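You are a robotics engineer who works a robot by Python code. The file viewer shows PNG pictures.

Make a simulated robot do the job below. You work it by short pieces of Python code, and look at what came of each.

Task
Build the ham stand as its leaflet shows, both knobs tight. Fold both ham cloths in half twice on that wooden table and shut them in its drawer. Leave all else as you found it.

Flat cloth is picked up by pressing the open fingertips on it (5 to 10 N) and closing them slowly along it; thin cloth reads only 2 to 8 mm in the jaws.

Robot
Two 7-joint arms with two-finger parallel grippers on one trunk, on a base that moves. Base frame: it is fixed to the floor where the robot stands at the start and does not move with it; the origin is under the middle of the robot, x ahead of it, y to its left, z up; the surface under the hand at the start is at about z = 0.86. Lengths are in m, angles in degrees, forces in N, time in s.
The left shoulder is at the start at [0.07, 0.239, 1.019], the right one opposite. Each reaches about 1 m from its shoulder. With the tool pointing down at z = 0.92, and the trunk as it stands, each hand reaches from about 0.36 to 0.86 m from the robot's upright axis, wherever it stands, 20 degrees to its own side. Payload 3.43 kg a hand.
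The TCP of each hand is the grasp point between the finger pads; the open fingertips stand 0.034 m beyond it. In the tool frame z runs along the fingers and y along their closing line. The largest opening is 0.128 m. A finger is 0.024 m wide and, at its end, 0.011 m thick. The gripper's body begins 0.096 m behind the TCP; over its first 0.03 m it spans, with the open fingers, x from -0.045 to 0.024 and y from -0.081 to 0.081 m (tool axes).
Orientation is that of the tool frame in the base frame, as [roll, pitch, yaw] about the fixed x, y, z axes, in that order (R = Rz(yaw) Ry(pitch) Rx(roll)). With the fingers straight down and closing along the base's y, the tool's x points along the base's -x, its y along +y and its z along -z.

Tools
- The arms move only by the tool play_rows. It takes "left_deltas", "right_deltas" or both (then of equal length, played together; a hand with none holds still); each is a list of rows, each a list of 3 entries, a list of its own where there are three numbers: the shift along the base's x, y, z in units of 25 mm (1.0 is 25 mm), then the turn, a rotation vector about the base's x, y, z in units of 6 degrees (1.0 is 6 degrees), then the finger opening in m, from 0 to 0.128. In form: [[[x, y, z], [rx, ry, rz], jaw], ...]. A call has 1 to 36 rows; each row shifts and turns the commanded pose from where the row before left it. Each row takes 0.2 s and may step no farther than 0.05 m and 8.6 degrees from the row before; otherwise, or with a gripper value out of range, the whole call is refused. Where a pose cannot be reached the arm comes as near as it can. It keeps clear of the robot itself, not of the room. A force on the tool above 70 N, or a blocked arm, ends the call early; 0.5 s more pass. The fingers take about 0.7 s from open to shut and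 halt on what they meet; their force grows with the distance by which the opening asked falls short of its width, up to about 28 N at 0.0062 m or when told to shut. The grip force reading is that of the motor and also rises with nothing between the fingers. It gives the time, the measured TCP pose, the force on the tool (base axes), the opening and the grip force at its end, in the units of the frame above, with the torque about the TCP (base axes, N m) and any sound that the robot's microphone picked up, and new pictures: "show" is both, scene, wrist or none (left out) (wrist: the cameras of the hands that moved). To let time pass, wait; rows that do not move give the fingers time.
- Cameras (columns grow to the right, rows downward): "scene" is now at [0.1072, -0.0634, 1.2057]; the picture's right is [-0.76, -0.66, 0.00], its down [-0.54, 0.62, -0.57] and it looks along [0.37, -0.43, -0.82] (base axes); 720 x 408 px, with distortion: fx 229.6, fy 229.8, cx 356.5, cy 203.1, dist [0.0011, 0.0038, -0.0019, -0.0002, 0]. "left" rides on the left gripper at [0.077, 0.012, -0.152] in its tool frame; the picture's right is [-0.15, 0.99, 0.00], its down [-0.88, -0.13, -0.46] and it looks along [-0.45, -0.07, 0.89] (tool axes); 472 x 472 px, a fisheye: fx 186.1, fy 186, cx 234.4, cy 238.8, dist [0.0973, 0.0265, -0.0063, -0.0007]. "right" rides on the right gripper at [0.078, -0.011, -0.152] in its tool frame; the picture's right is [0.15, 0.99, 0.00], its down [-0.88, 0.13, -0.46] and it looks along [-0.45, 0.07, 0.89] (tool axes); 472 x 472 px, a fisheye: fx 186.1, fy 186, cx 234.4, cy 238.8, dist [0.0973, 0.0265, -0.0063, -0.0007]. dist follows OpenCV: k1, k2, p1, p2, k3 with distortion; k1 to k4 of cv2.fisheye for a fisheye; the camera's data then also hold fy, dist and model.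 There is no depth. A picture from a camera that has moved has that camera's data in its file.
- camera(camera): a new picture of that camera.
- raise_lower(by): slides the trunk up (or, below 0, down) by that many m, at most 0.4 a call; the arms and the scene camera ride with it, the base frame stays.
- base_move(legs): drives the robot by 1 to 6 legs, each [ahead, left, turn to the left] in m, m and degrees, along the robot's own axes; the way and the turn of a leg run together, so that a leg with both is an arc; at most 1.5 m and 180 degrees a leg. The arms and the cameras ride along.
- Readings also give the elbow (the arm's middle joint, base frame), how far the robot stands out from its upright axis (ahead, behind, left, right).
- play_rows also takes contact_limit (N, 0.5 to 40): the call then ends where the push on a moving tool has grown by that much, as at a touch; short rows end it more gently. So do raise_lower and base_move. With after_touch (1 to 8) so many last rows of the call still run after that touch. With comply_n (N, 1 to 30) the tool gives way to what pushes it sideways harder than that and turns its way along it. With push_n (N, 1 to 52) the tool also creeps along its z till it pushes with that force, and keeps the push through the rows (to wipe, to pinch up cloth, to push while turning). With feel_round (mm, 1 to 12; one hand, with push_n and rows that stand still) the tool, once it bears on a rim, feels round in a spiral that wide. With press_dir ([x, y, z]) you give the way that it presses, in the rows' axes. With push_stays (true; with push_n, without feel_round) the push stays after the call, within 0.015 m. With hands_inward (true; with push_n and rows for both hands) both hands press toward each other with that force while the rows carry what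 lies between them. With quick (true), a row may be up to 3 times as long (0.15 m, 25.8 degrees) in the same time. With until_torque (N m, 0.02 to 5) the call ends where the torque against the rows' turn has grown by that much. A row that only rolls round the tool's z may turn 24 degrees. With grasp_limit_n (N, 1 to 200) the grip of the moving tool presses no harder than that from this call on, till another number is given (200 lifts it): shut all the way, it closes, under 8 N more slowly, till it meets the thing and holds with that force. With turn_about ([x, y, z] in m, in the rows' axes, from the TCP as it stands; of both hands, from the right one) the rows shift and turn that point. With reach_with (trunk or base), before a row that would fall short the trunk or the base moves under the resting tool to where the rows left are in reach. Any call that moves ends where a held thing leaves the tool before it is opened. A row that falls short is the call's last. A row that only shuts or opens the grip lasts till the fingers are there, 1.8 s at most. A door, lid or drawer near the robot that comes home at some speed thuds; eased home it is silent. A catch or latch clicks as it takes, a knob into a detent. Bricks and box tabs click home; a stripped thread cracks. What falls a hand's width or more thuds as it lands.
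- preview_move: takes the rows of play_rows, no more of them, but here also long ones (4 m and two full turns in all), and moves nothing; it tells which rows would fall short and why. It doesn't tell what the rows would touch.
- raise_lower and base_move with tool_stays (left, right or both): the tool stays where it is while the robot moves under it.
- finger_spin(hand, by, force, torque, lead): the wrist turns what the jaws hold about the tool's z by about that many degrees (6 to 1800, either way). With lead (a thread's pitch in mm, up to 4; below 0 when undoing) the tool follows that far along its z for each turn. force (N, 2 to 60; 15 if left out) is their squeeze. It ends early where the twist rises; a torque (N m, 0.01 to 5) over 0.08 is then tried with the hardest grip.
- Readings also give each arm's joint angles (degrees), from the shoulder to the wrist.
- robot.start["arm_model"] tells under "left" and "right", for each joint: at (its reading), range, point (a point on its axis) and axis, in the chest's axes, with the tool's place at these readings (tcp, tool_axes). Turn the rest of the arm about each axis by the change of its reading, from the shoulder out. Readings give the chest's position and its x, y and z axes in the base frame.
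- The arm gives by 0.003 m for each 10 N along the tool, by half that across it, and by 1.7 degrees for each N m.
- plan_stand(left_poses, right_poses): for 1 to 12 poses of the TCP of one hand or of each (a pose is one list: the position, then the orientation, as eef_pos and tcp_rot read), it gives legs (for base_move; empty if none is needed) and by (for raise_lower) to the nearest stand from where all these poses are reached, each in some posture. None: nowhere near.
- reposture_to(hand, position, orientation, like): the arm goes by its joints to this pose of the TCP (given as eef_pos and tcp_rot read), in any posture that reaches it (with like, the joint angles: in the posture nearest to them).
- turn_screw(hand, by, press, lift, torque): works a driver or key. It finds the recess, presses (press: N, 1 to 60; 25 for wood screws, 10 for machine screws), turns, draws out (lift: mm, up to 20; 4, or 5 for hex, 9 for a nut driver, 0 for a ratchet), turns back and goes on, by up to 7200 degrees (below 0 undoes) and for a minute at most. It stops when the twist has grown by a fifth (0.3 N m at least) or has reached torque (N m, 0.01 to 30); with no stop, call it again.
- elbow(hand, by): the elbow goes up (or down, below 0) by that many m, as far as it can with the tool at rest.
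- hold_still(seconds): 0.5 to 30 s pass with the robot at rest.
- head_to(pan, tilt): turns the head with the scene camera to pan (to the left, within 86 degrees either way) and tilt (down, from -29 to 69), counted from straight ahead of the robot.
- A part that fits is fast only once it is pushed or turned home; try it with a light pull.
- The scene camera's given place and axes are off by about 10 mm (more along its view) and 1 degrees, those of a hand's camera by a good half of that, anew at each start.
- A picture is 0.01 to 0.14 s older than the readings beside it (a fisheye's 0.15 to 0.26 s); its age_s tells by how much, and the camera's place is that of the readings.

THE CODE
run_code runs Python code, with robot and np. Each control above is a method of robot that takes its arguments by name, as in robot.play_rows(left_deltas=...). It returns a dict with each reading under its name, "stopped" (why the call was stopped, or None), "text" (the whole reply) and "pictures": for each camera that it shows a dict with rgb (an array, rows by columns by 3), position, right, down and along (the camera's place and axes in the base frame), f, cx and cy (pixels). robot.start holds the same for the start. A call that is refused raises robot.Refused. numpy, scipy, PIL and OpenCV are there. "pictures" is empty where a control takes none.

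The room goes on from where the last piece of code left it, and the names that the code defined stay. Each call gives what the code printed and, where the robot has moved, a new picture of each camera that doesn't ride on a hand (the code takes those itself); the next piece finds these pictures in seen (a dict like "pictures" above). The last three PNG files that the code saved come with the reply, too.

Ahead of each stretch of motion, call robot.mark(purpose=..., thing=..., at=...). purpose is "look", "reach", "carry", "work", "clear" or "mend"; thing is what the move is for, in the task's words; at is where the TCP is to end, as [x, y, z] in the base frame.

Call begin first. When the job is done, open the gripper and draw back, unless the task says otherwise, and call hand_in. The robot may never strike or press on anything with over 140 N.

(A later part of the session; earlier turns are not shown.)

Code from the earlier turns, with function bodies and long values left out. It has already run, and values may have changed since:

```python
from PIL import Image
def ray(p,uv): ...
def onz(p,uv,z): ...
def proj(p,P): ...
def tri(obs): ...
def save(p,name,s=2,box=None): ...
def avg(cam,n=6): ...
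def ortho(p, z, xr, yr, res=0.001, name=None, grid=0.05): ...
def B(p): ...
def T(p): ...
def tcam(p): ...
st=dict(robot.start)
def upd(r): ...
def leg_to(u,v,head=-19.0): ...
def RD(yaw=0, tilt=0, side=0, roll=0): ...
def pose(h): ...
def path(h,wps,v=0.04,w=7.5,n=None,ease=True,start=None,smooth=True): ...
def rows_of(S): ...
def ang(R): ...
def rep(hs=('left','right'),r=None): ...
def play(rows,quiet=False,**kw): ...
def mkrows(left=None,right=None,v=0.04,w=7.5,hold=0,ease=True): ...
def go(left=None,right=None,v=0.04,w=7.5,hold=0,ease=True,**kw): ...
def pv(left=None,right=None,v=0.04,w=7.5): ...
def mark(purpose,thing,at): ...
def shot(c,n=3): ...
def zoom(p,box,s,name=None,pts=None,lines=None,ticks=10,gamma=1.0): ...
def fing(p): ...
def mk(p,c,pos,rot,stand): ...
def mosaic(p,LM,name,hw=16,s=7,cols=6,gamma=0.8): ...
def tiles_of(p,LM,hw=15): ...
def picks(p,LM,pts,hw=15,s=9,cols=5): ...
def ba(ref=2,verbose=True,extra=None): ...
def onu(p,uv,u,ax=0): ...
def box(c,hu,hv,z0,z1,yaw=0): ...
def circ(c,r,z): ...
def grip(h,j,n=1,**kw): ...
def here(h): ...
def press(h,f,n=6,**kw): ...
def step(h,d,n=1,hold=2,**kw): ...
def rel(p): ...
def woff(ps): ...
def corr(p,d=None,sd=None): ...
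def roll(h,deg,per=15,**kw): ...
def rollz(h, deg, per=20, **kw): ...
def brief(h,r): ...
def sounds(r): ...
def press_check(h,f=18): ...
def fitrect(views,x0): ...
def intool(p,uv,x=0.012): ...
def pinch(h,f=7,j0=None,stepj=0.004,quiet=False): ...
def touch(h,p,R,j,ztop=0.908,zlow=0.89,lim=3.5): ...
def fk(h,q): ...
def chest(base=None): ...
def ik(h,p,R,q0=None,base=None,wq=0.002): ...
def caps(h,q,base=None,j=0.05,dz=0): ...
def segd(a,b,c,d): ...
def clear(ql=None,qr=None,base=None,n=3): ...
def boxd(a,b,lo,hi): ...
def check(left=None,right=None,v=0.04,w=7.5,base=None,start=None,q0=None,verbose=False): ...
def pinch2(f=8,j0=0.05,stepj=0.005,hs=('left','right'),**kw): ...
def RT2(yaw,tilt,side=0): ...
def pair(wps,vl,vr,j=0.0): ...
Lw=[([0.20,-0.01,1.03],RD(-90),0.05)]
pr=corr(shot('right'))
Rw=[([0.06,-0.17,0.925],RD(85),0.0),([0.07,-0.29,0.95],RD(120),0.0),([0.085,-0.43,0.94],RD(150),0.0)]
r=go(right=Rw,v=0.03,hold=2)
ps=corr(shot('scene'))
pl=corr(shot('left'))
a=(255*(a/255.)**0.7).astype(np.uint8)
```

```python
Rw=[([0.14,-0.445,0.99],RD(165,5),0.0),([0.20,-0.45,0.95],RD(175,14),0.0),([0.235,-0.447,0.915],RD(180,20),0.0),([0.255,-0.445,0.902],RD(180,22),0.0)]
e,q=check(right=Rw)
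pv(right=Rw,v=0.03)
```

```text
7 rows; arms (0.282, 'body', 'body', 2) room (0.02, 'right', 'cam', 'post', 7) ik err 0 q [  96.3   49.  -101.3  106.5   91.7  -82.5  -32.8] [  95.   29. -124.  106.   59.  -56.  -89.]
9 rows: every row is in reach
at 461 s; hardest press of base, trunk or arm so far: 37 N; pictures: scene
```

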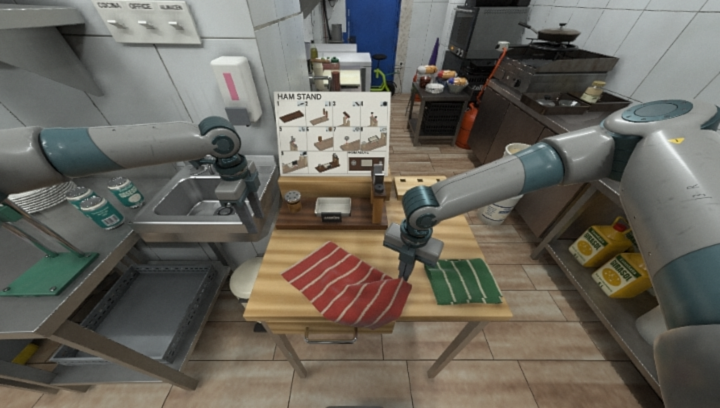

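```python
Rw=[([0.14,-0.448,0.99],RD(165,8),0.0),([0.20,-0.452,0.95],RD(175,18),0.0),([0.232,-0.452,0.915],RD(180,25),0.0),([0.252,-0.452,0.902],RD(180,27),0.0)]
e,q=check(right=Rw)
mark('work','red ham cloth',[0.252,-0.452,0.902])
r=go(right=Rw,v=0.03,hold=2)
ps=corr(shot('scene')); pl=corr(shot('left')); pr=corr(shot('right'))
a=ortho(ps,0.862,(-0.05,0.32),(-0.56,0.0),0.0005,grid=0.05)
a=(255*(a/255.)**0.7).astype(np.uint8); Image.fromarray(a).save('o.png')
Image.fromarray(np.hstack([pl['rgb'],pr['rgb']])).resize((1888,944),Image.BICUBIC).save('h.png')
```

```text
7 rows; arms (0.283, 'body', 'body', 1) room (0.041, 'right', 'f2', 'board', 7) ik err 0 q [  96.3   49.  -101.3  106.5   91.7  -82.5  -32.8] [  95.   31. -126.  110.   50.  -57.  -82.]
  > right joints allow a turn about the tool's z of: [350.0, -100.0]
  > hardest press of base, trunk or arm so far: 37 N
  > stops so far: 1, the hardest at 90 N
right [ 0.2515 -0.453   0.9019] {'z': [0.456, 0.003, -0.89], 'yaw': 180.0} F [-1.  -0.2  0.1] M [ 0.01 -0.1  -0.02] gap 0.0025 gf 28.4 q [95.6, 30.5, -126.1, 110.7, 49.5, -57.0, -81.1]
at 463 s; hardest press of base, trunk or arm so far: 37 N; pictures: scene, o.png, h.png
```

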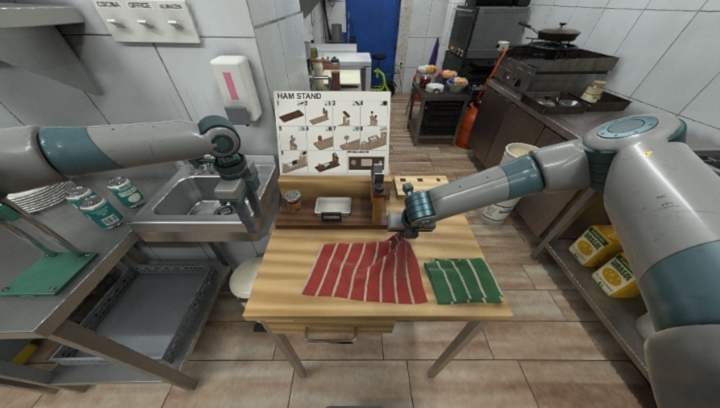

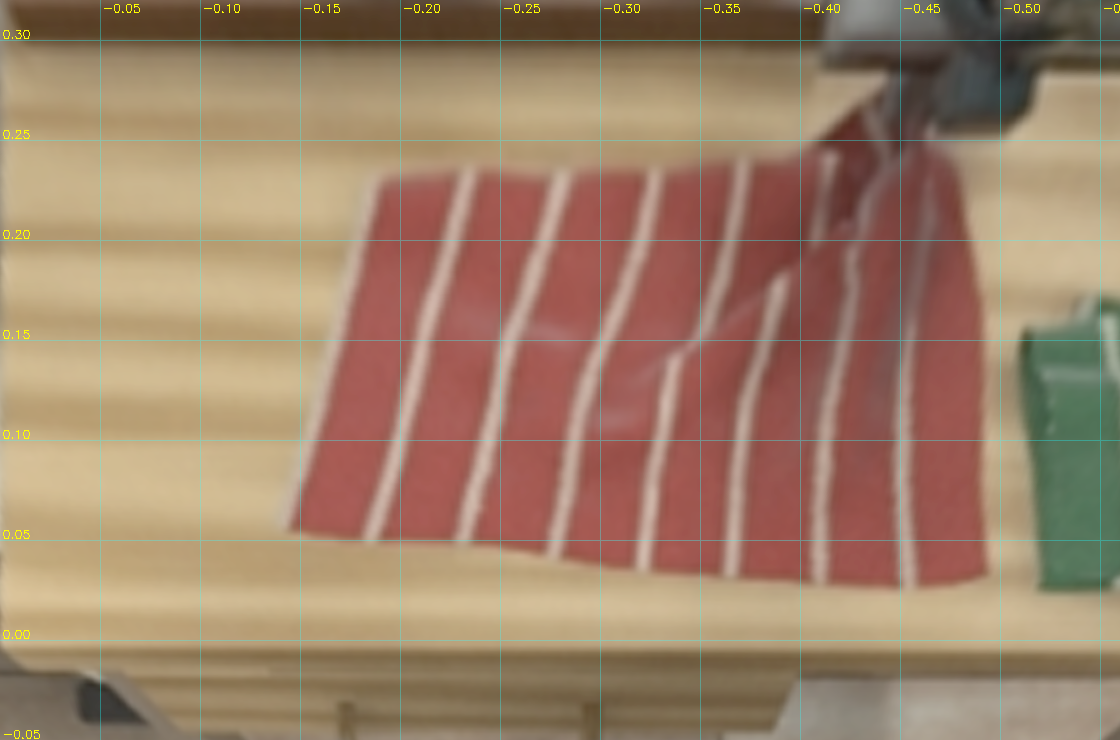

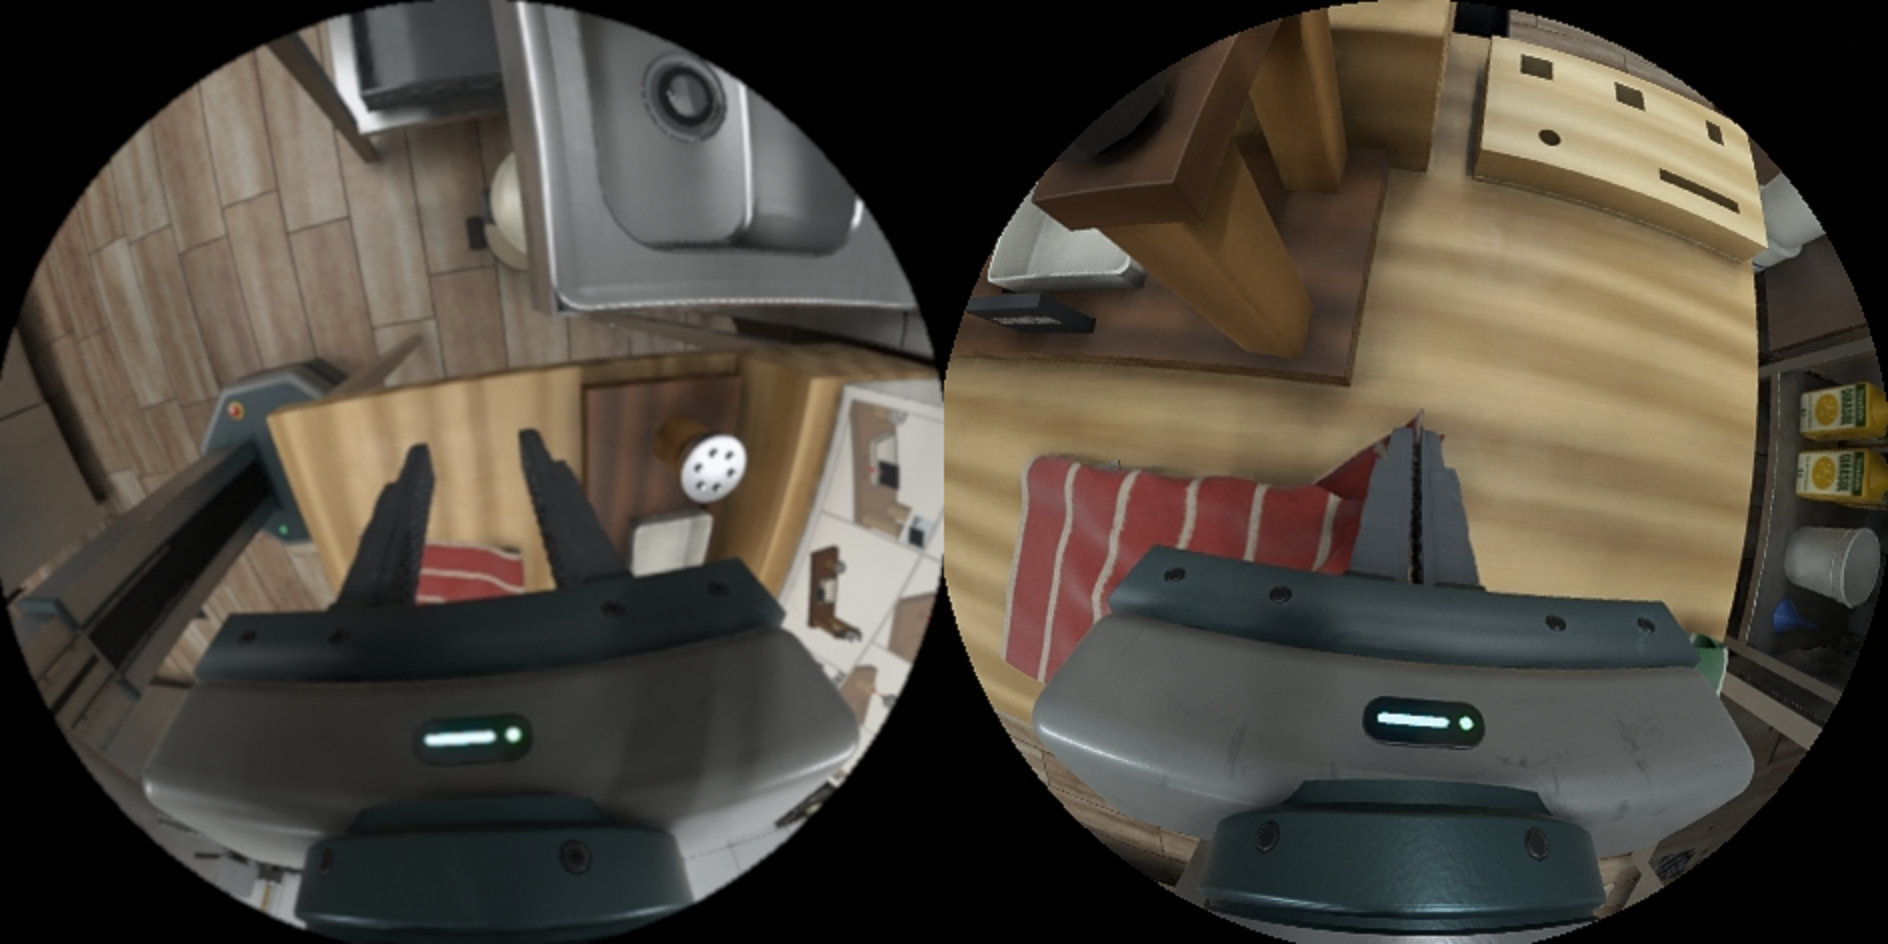

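```python
mark('reach','red ham cloth',[0.15,-0.477,0.96])
Rw=[([0.25,-0.453,0.905],RD(180,27),0.045),([0.235,-0.455,0.94],RD(178,24),0.05),([0.19,-0.47,0.965],RD(140,10),0.05),([0.155,-0.477,0.965],RD(92,0),0.05)]
Lw=[([0.092,-0.163,0.965],RD(-104),0.05)]
e,q=check(Lw,Rw)
grip('right',0.045,quiet=True)
r=go(Lw,Rw[1:],hold=2)
ps=corr(shot('scene')); pl=corr(shot('left')); pr=corr(shot('right'))
b=ortho(pl,0.859,(0.0,0.31),(-0.33,-0.10),0.0003,grid=0.02)
c=ortho(pr,0.859,(0.0,0.31),(-0.56,-0.33),0.0003,grid=0.02)
Image.fromarray((255*(np.hstack([b,c])/255.)**0.7).astype(np.uint8)).save('o.png')
Image.fromarray(np.hstack([pl['rgb'],pr['rgb']])).resize((1888,944),Image.BICUBIC).save('h.png')
```

```text
15 rows; arms (0.187, 'body', 'body', 15) room (0.032, 'right', 'f2', 'board', 2) ik err 0 q [  89.   34. -102.  123.   82.  -80.  -15.] [  98.   38. -115.  113.   88.  -69.  -18.]
  > left joints allow a turn about the tool's z of: [150.0, -190.0]
  > right joints allow a turn about the tool's z of: [190.0, -150.0]
  > hardest press of base, trunk or arm so far: 37 N
  > stops so far: 1, the hardest at 90 N
left [ 0.0918 -0.1635  0.9655] {'z': [0.004, 0.001, -1.0], 'yaw': -103.9} F [ 0.2  0.3 -0.4] M [-0.03  0.06  0.01] gap 0.0482 gf 0.0 q [89.9, 34.7, -103.5, 123.5, 81.9, -78.8, -14.2]
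right [ 0.1553 -0.4777  0.9651] {'z': [0.005, 0.0, -1.0], 'yaw': 91.8} F [ 0.1 -0.1 -0.1] M [0.02 0.03 0.  ] gap 0.0504 gf 0.0 q [99.3, 38.0, -115.6, 113.9, 88.2, -68.7, -17.2]
at 468 s; hardest press of base, trunk or arm so far: 37 N; pictures: scene, o.png, h.png
```

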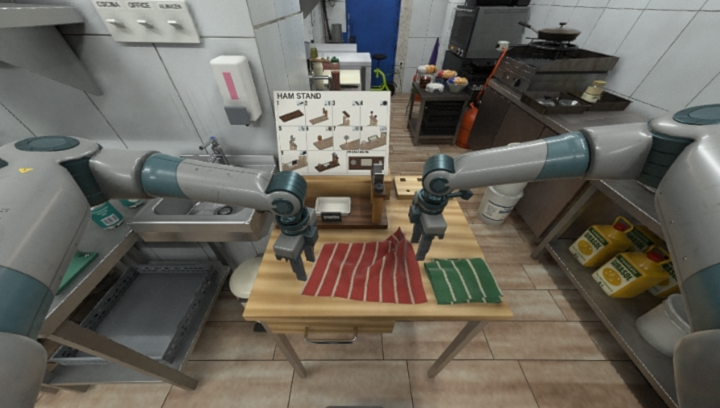

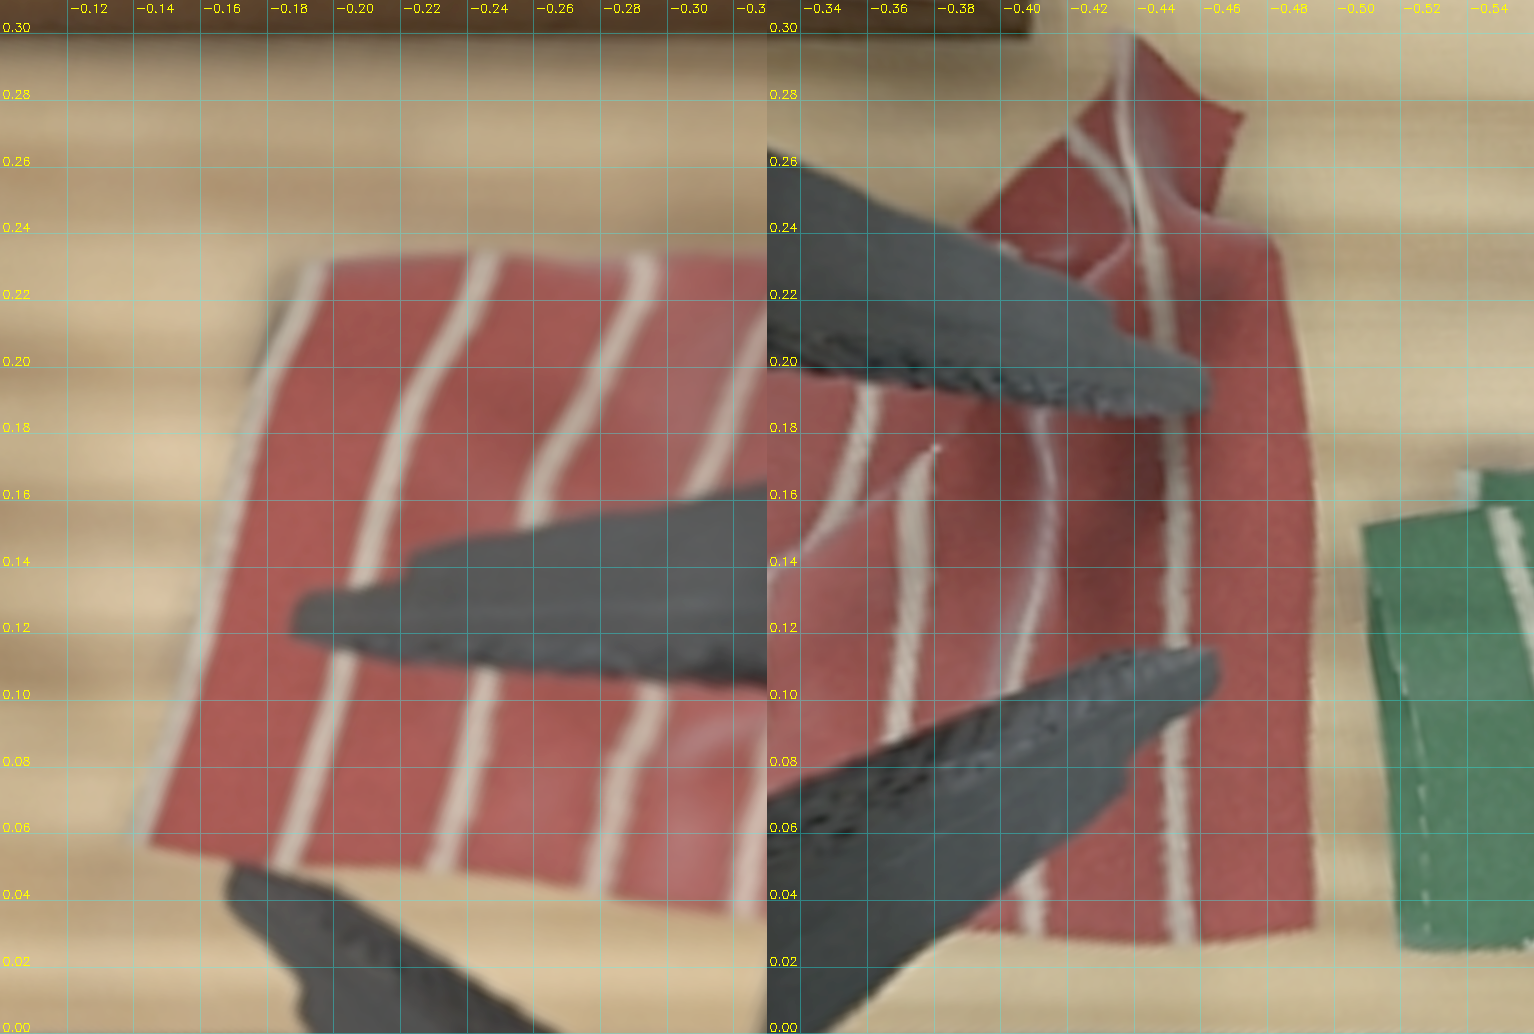

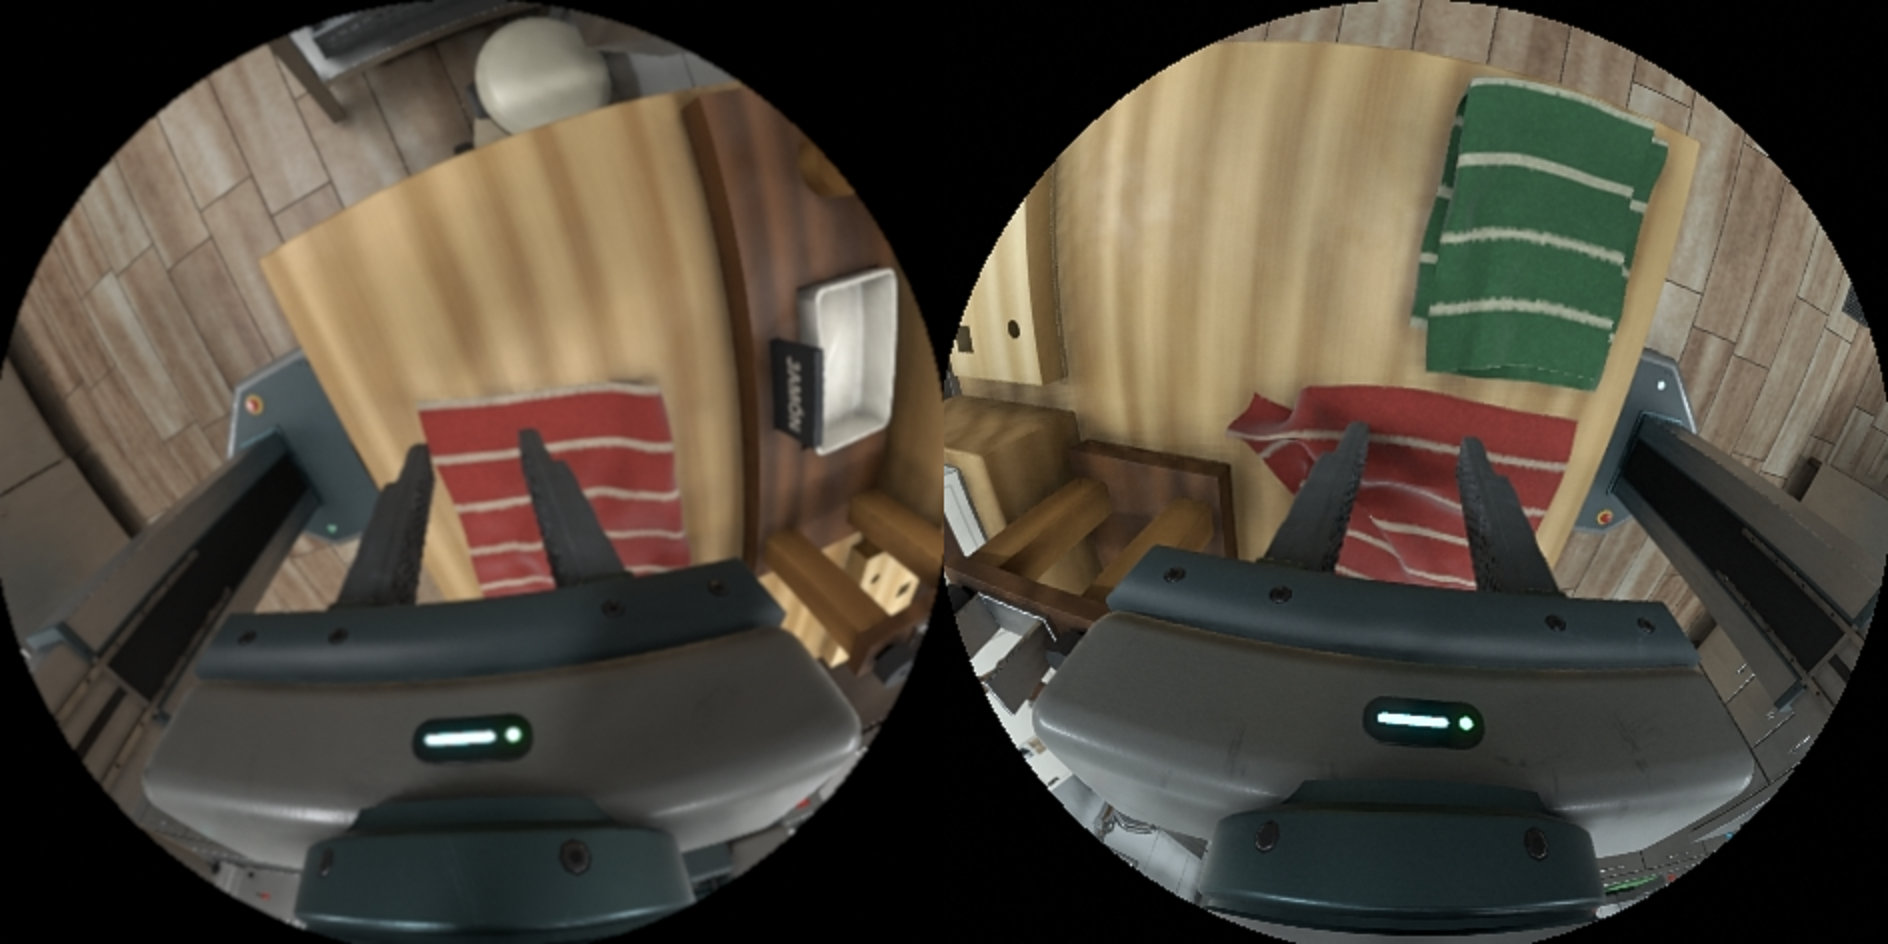

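```python
mark('reach','red ham cloth',[0.096,-0.164,0.897])
go([([0.096,-0.164,0.925],RD(-104),0.05),([0.096,-0.164,0.8975],RD(-104),0.05)],[([0.164,-0.479,0.925],RD(90),0.05),([0.164,-0.479,0.8975],RD(90),0.05)],v=0.018,hold=1,quiet=True)
mark('work','red ham cloth',[0.21,-0.17,1.115])
r=pinch2()
Lw=[([0.105,-0.166,0.96],RD(-100),0.0),([0.14,-0.168,1.04],RD(-95),0.0),([0.21,-0.17,1.115],RD(-90),0.0)]
Rw=[([0.165,-0.479,0.92],RD(90),0.0),([0.175,-0.479,0.97],RD(90),0.0),([0.205,-0.479,1.025],RD(90),0.0)]
e,q=check(Lw,Rw)
pr=corr(shot('right')); pl=corr(shot('left'))
Image.fromarray(np.hstack([pl['rgb'],pr['rgb']])).resize((1888,944),Image.BICUBIC).save('h.png')
```

```text
> left joints allow a turn about the tool's z of: [160.0, -200.0]
  > right joints allow a turn about the tool's z of: [190.0, -150.0]
  > hardest press of base, trunk or arm so far: 37 N
  > stops so far: 1, the hardest at 90 N
left [ 0.0963 -0.1643  0.8957] {'z': [0.003, -0.008, -1.0], 'yaw': -103.9} F [ 1.  -0.1  8. ] M [-0.1  -0.04  0.03] gap 0.0025 gf 27.7 q [83.1, 33.7, -106.9, 119.0, 74.2, -74.5, -15.5]
right [ 0.164  -0.4785  0.8965] {'z': [-0.005, 0.003, -1.0], 'yaw': 90.1} F [-2.1  0.5  8.3] M [ 0.15 -0.02  0.  ] gap 0.0025 gf 28.2 q [92.4, 36.0, -117.7, 108.3, 83.3, -64.3, -16.9]
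8 rows; arms (0.191, 'body', 'body', 0) room (0.059, 'right', 'body', 'post', 4) ik err 0 q [101.  30. -95. 100.  99. -89. -20.] [ 103.   36. -112.  104.   97.  -74.  -25.]
at 474 s; hardest press of base, trunk or arm so far: 37 N; pictures: scene, h.png
```

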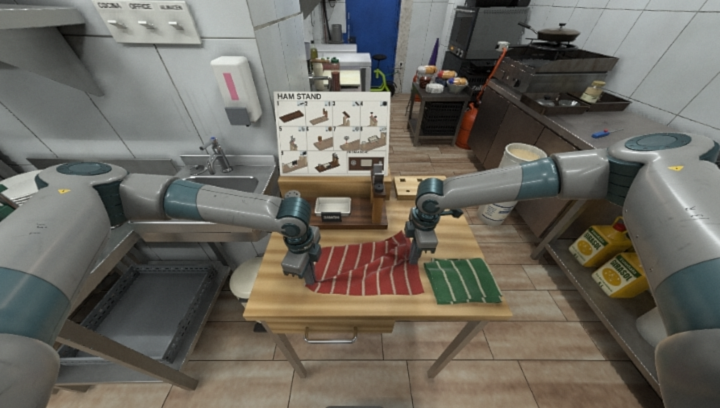

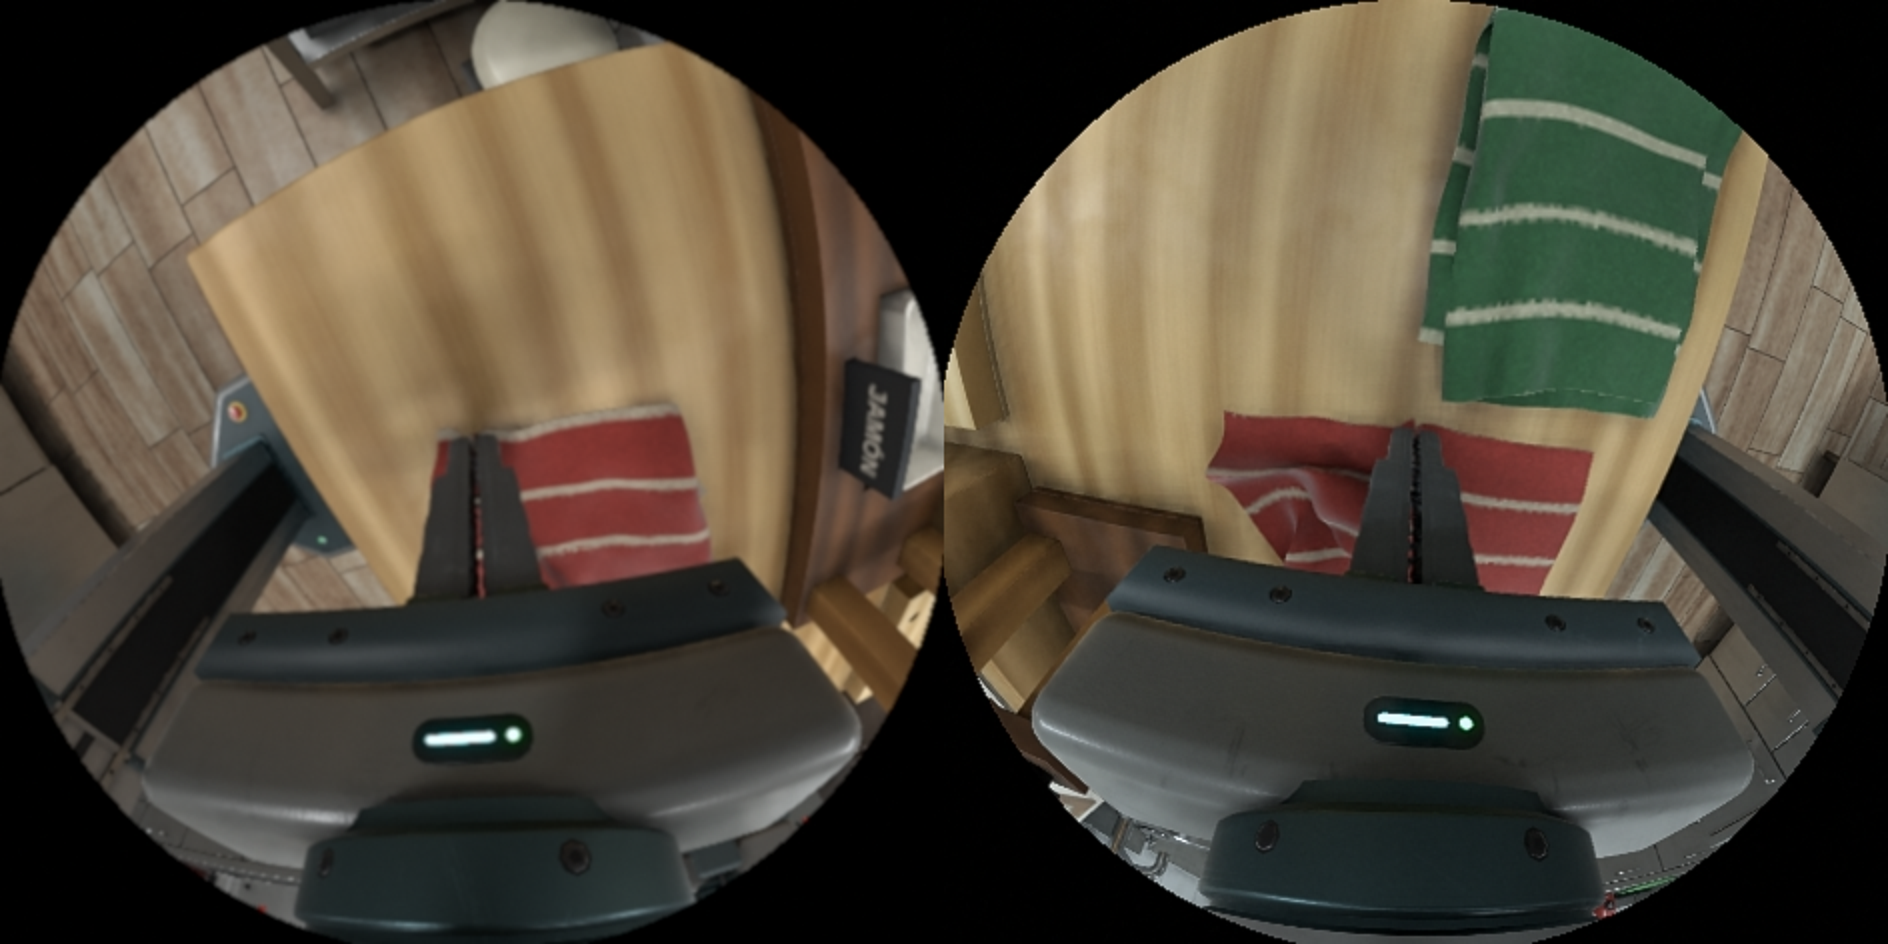

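```python
Lw=[([0.105,-0.163,0.96],RD(-100),0.0),([0.14,-0.162,1.04],RD(-95),0.0),([0.21,-0.162,1.115],RD(-90),0.0)]
r=go(Lw,Rw,v=0.03,hold=3)
ps=corr(shot('scene'));pr=corr(shot('right')); pl=corr(shot('left'))
Image.fromarray(np.hstack([pl['rgb'],pr['rgb']])).resize((1888,944),Image.BICUBIC).save('h.png')
zoom(ps,(270,170,470,310),6,'z.png',gamma=0.7)
```

```text
> left joints allow a turn about the tool's z of: [150.0, -210.0]
  > right joints allow a turn about the tool's z of: [200.0, -140.0]
  > hardest press of base, trunk or arm so far: 37 N
  > stops so far: 1, the hardest at 90 N
left [ 0.2102 -0.1619  1.1111] {'z': [-0.01, 0.002, -1.0], 'yaw': -90.3} F [-0.4  0.3 -0.7] M [-0.07 -0.09 -0.02] gap 0.0025 gf 28.7 q [101.3, 31.1, -95.7, 101.1, 99.8, -88.5, -20.9]
right [ 0.2052 -0.4792  1.0206] {'z': [0.002, -0.002, -1.0], 'yaw': 90.0} F [-1.   0.5 -0.4] M [-0.06 -0.17 -0.01] gap 0.0022 gf 27.8 q [102.9, 36.4, -112.1, 105.1, 96.1, -73.5, -24.2]
at 477 s; hardest press of base, trunk or arm so far: 37 N; pictures: scene, h.png, z.png
```

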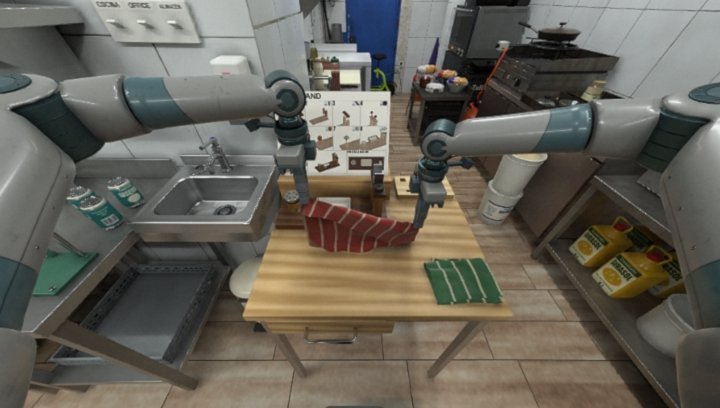

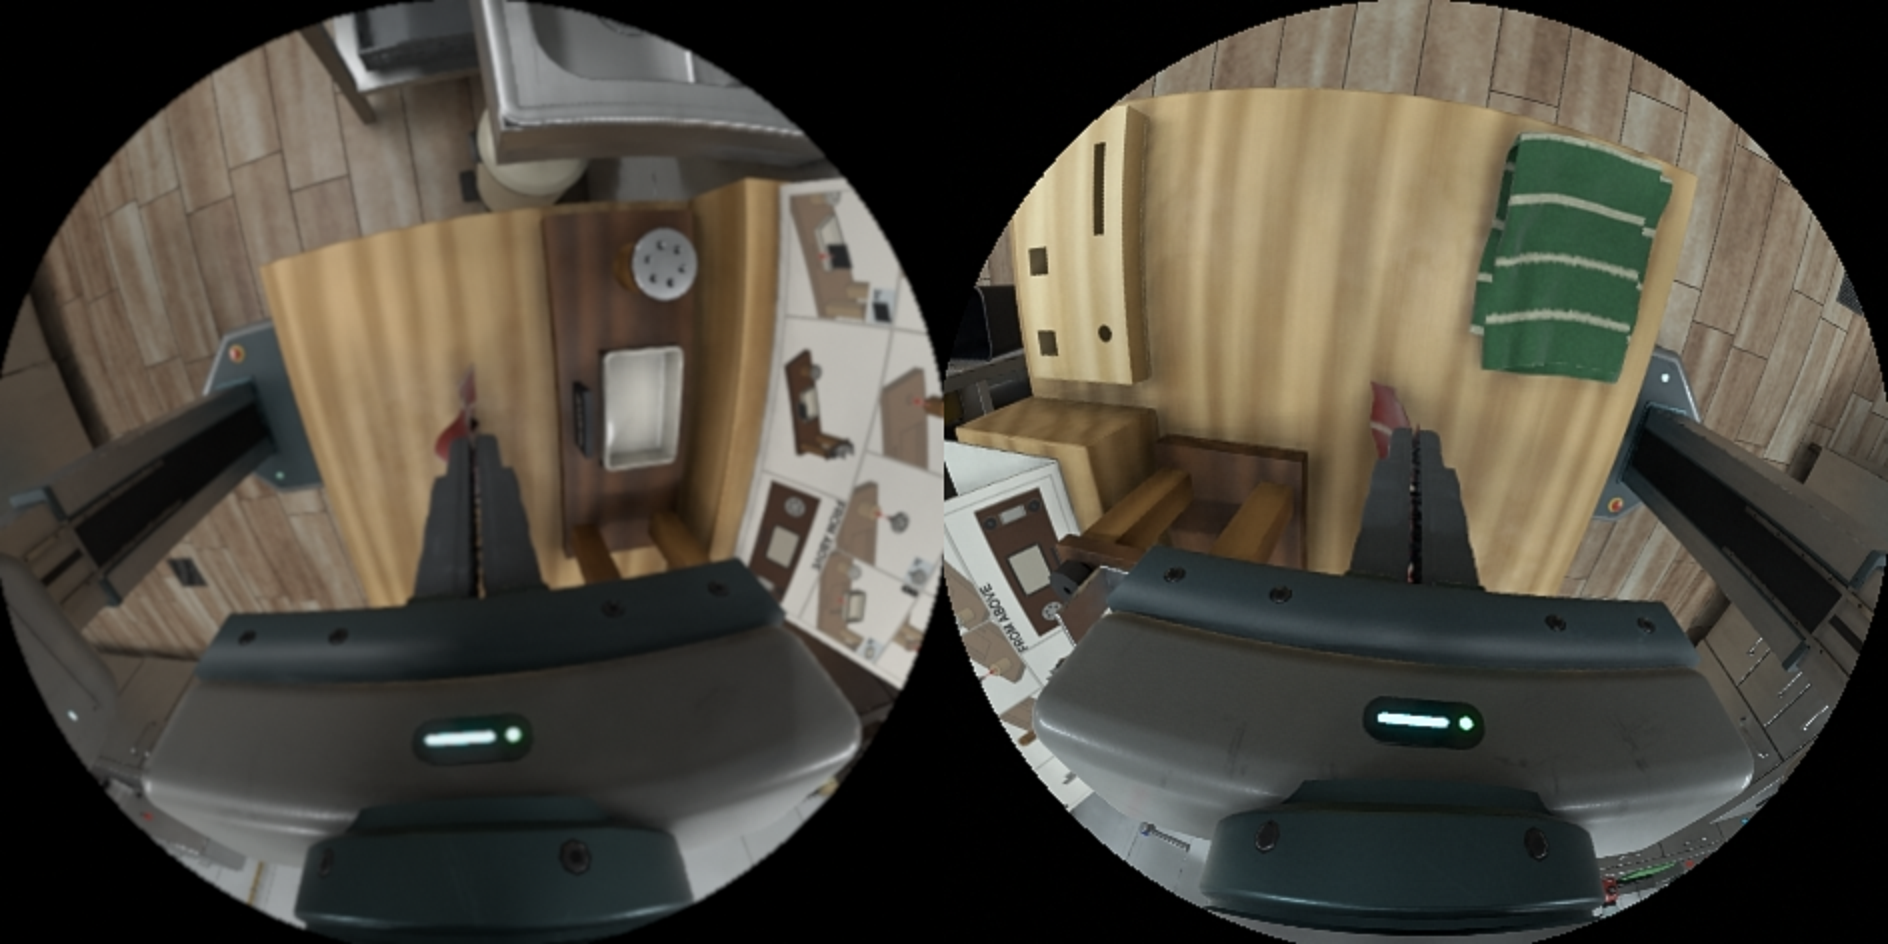

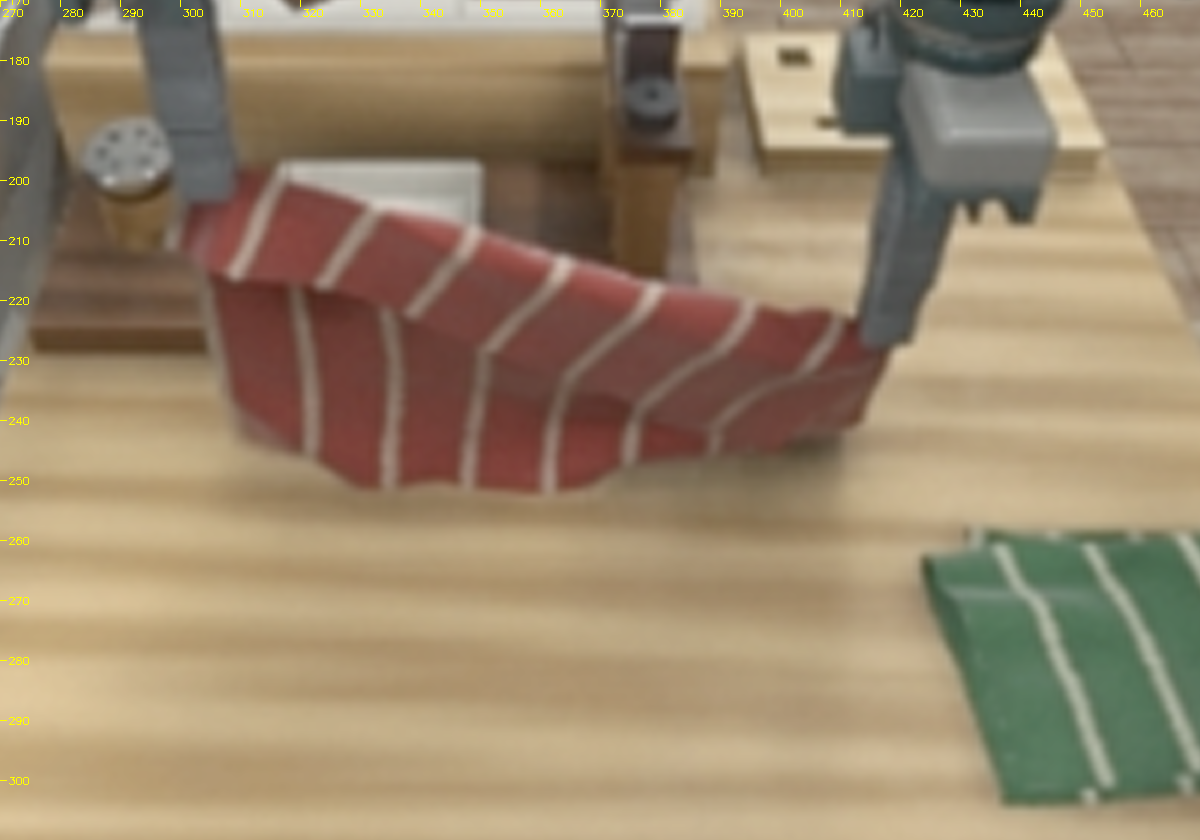

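```python
Lw=[([0.212,-0.162,1.13],RD(-90),0.0),([0.185,-0.162,1.085],RD(-90),0.0),([0.12,-0.162,1.025],RD(-90),0.0),([0.05,-0.162,0.95],RD(-90),0.0),([0.005,-0.162,0.915],RD(-90),0.0),([0.0,-0.162,0.902],RD(-90),0.0)]
Rw=[([0.207,-0.479,1.04],RD(90),0.0),([0.19,-0.479,1.015],RD(90),0.0),([0.135,-0.475,1.0],RD(90),0.0),([0.08,-0.47,0.99],RD(90),0.0),([0.055,-0.465,0.985],RD(90),0.0)]
e,q=check(Lw,Rw)
mark('work','red ham cloth',[0.0,-0.162,0.902])
r=go(Lw,Rw,v=0.025,hold=2)
ps=corr(shot('scene'));pr=corr(shot('right')); pl=corr(shot('left'))
a=ortho(ps,0.86,(-0.08,0.30),(-0.56,-0.05),0.0005,grid=0.05)
a=(255*(a/255.)**0.7).astype(np.uint8); Image.fromarray(a).save('o.png')
Image.fromarray(np.hstack([pl['rgb'],pr['rgb']])).resize((1888,944),Image.BICUBIC).save('h.png')
```

```text
10 rows; arms (0.195, 'wrist', 'body', 9) room (0.061, 'right', 'body', 'post', 0) ik err 0 q [  80.   34. -107.  135.   68.  -80.   14.] [ 101.   40. -115.  131.   84.  -71.    0.]
  > left joints allow a turn about the tool's z of: [200.0, -170.0]
  > right joints allow a turn about the tool's z of: [170.0, -170.0]
  > hardest press of base, trunk or arm so far: 37 N
  > stops so far: 1, the hardest at 90 N
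left [-0.0003 -0.1619  0.9023] {'z': [0.002, 0.002, -1.0], 'yaw': -89.9} F [0.1 0.  0.9] M [-0.03 -0.    0.  ] gap 0.0025 gf 27.5 q [81.7, 34.1, -108.8, 135.2, 67.8, -79.0, 14.6]
right [ 0.0546 -0.4653  0.9852] {'z': [-0.005, -0.003, -1.0], 'yaw': 90.0} F [-0.2  0.3  0. ] M [-0.03 -0.03  0.01] gap 0.0022 gf 27.9 q [101.6, 39.6, -115.6, 131.8, 84.7, -70.8, 1.0]
at 481 s; hardest press of base, trunk or arm so far: 37 N; pictures: scene, o.png, h.png
```

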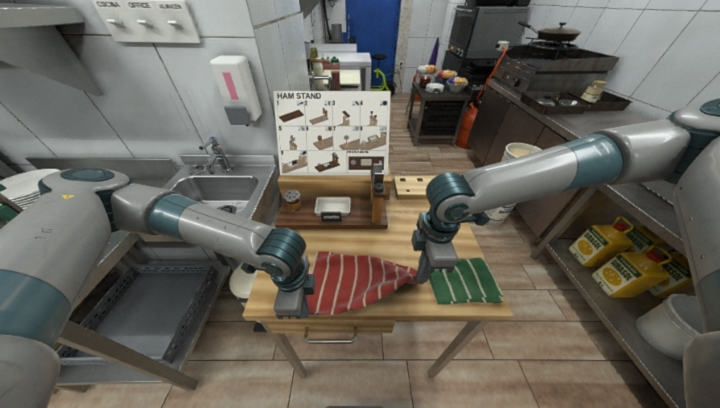

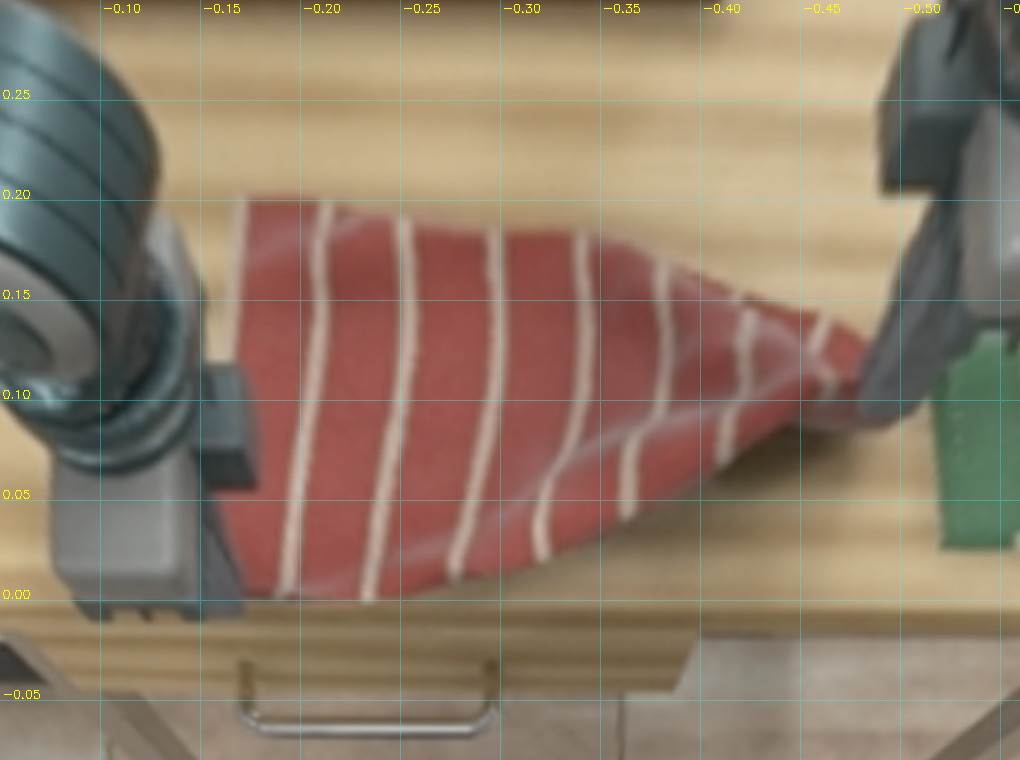

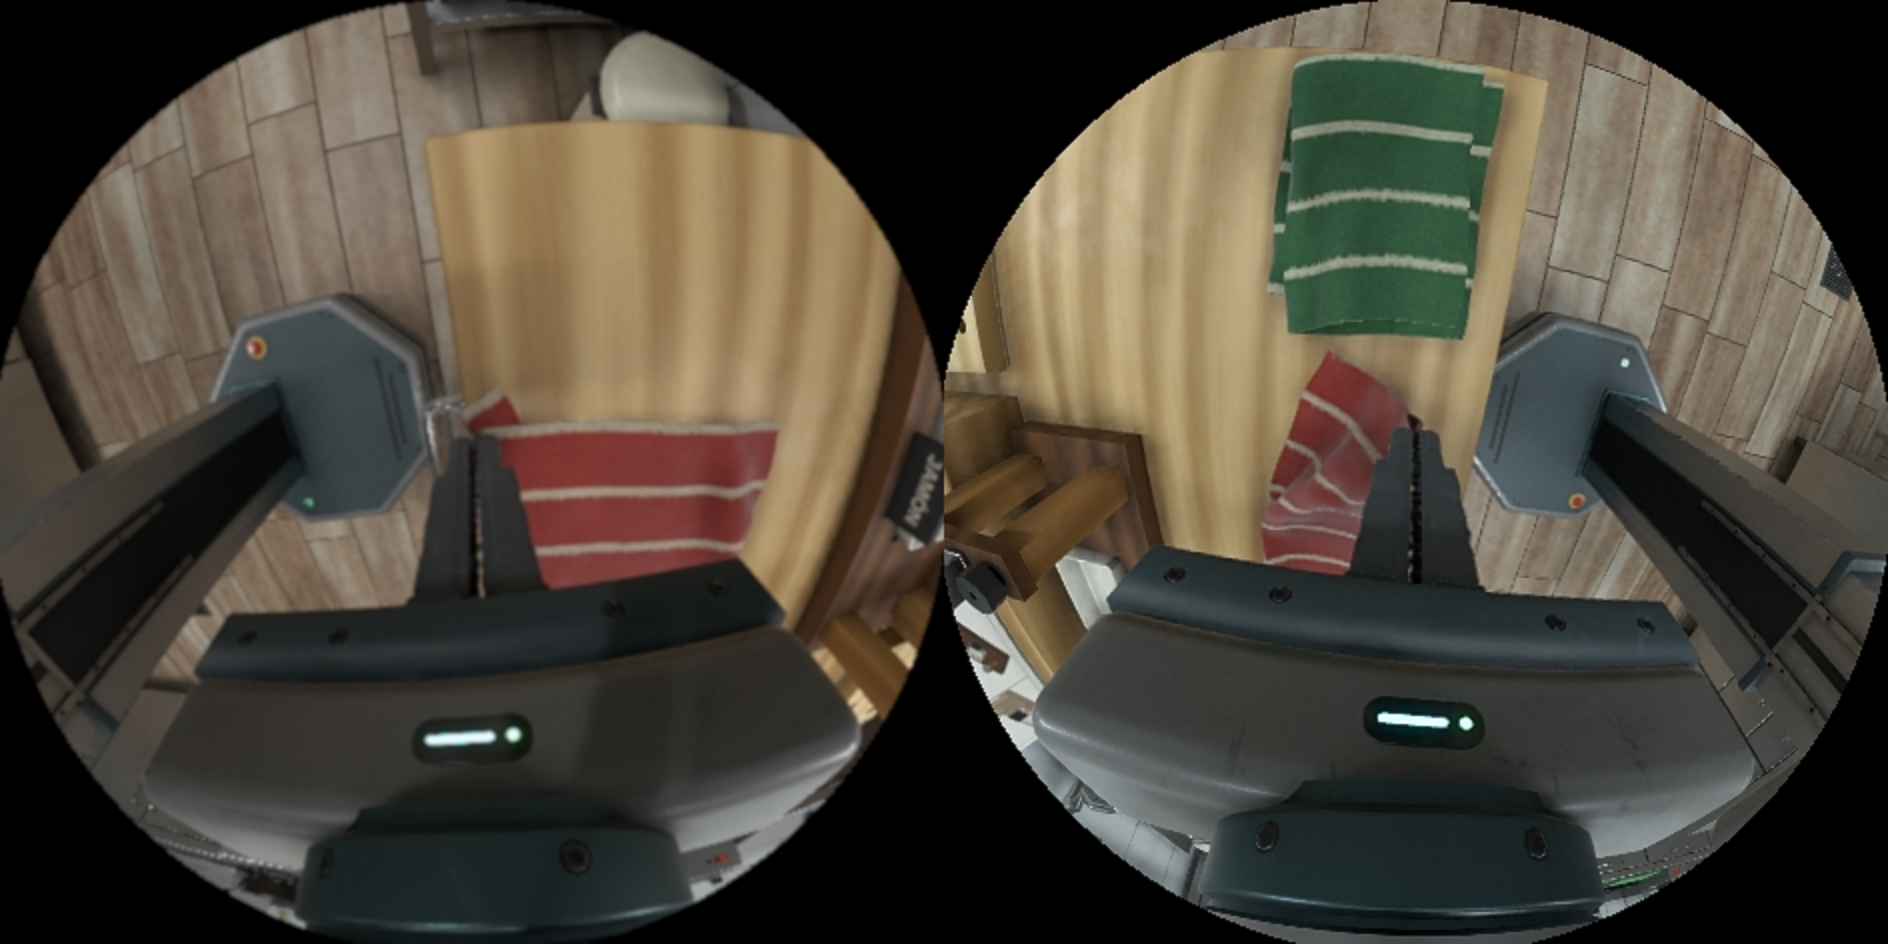

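```python
mark('reach','red ham cloth',[0.063,-0.17,0.94])
grip('left',0.04,quiet=True)
r=go(left=[([-0.003,-0.162,0.935],RD(-90),0.05),([0.06,-0.17,0.945],RD(-93),0.05)],v=0.03,hold=2)
pl=corr(shot('left'))
b=ortho(pl,0.859,(-0.05,0.24),(-0.30,-0.10),0.0003,grid=0.02)
Image.fromarray((255*(b/255.)**0.7).astype(np.uint8)).save('o.png')
zoom(pl,(150,150,370,300),5,'h.png',gamma=0.7)
```

```text
> left joints allow a turn about the tool's z of: [180.0, -170.0]
  > hardest press of base, trunk or arm so far: 37 N
  > stops so far: 1, the hardest at 90 N
left [ 0.0601 -0.1702  0.9452] {'z': [0.005, 0.001, -1.0], 'yaw': -93.1} F [-0.8  0.5 -0.2] M [-0.07 -0.12  0.  ] gap 0.0504 gf 0.0 q [87.7, 33.6, -105.3, 127.7, 77.6, -78.3, 2.7]
at 483 s; hardest press of base, trunk or arm so far: 37 N; pictures: scene, o.png, h.png
```

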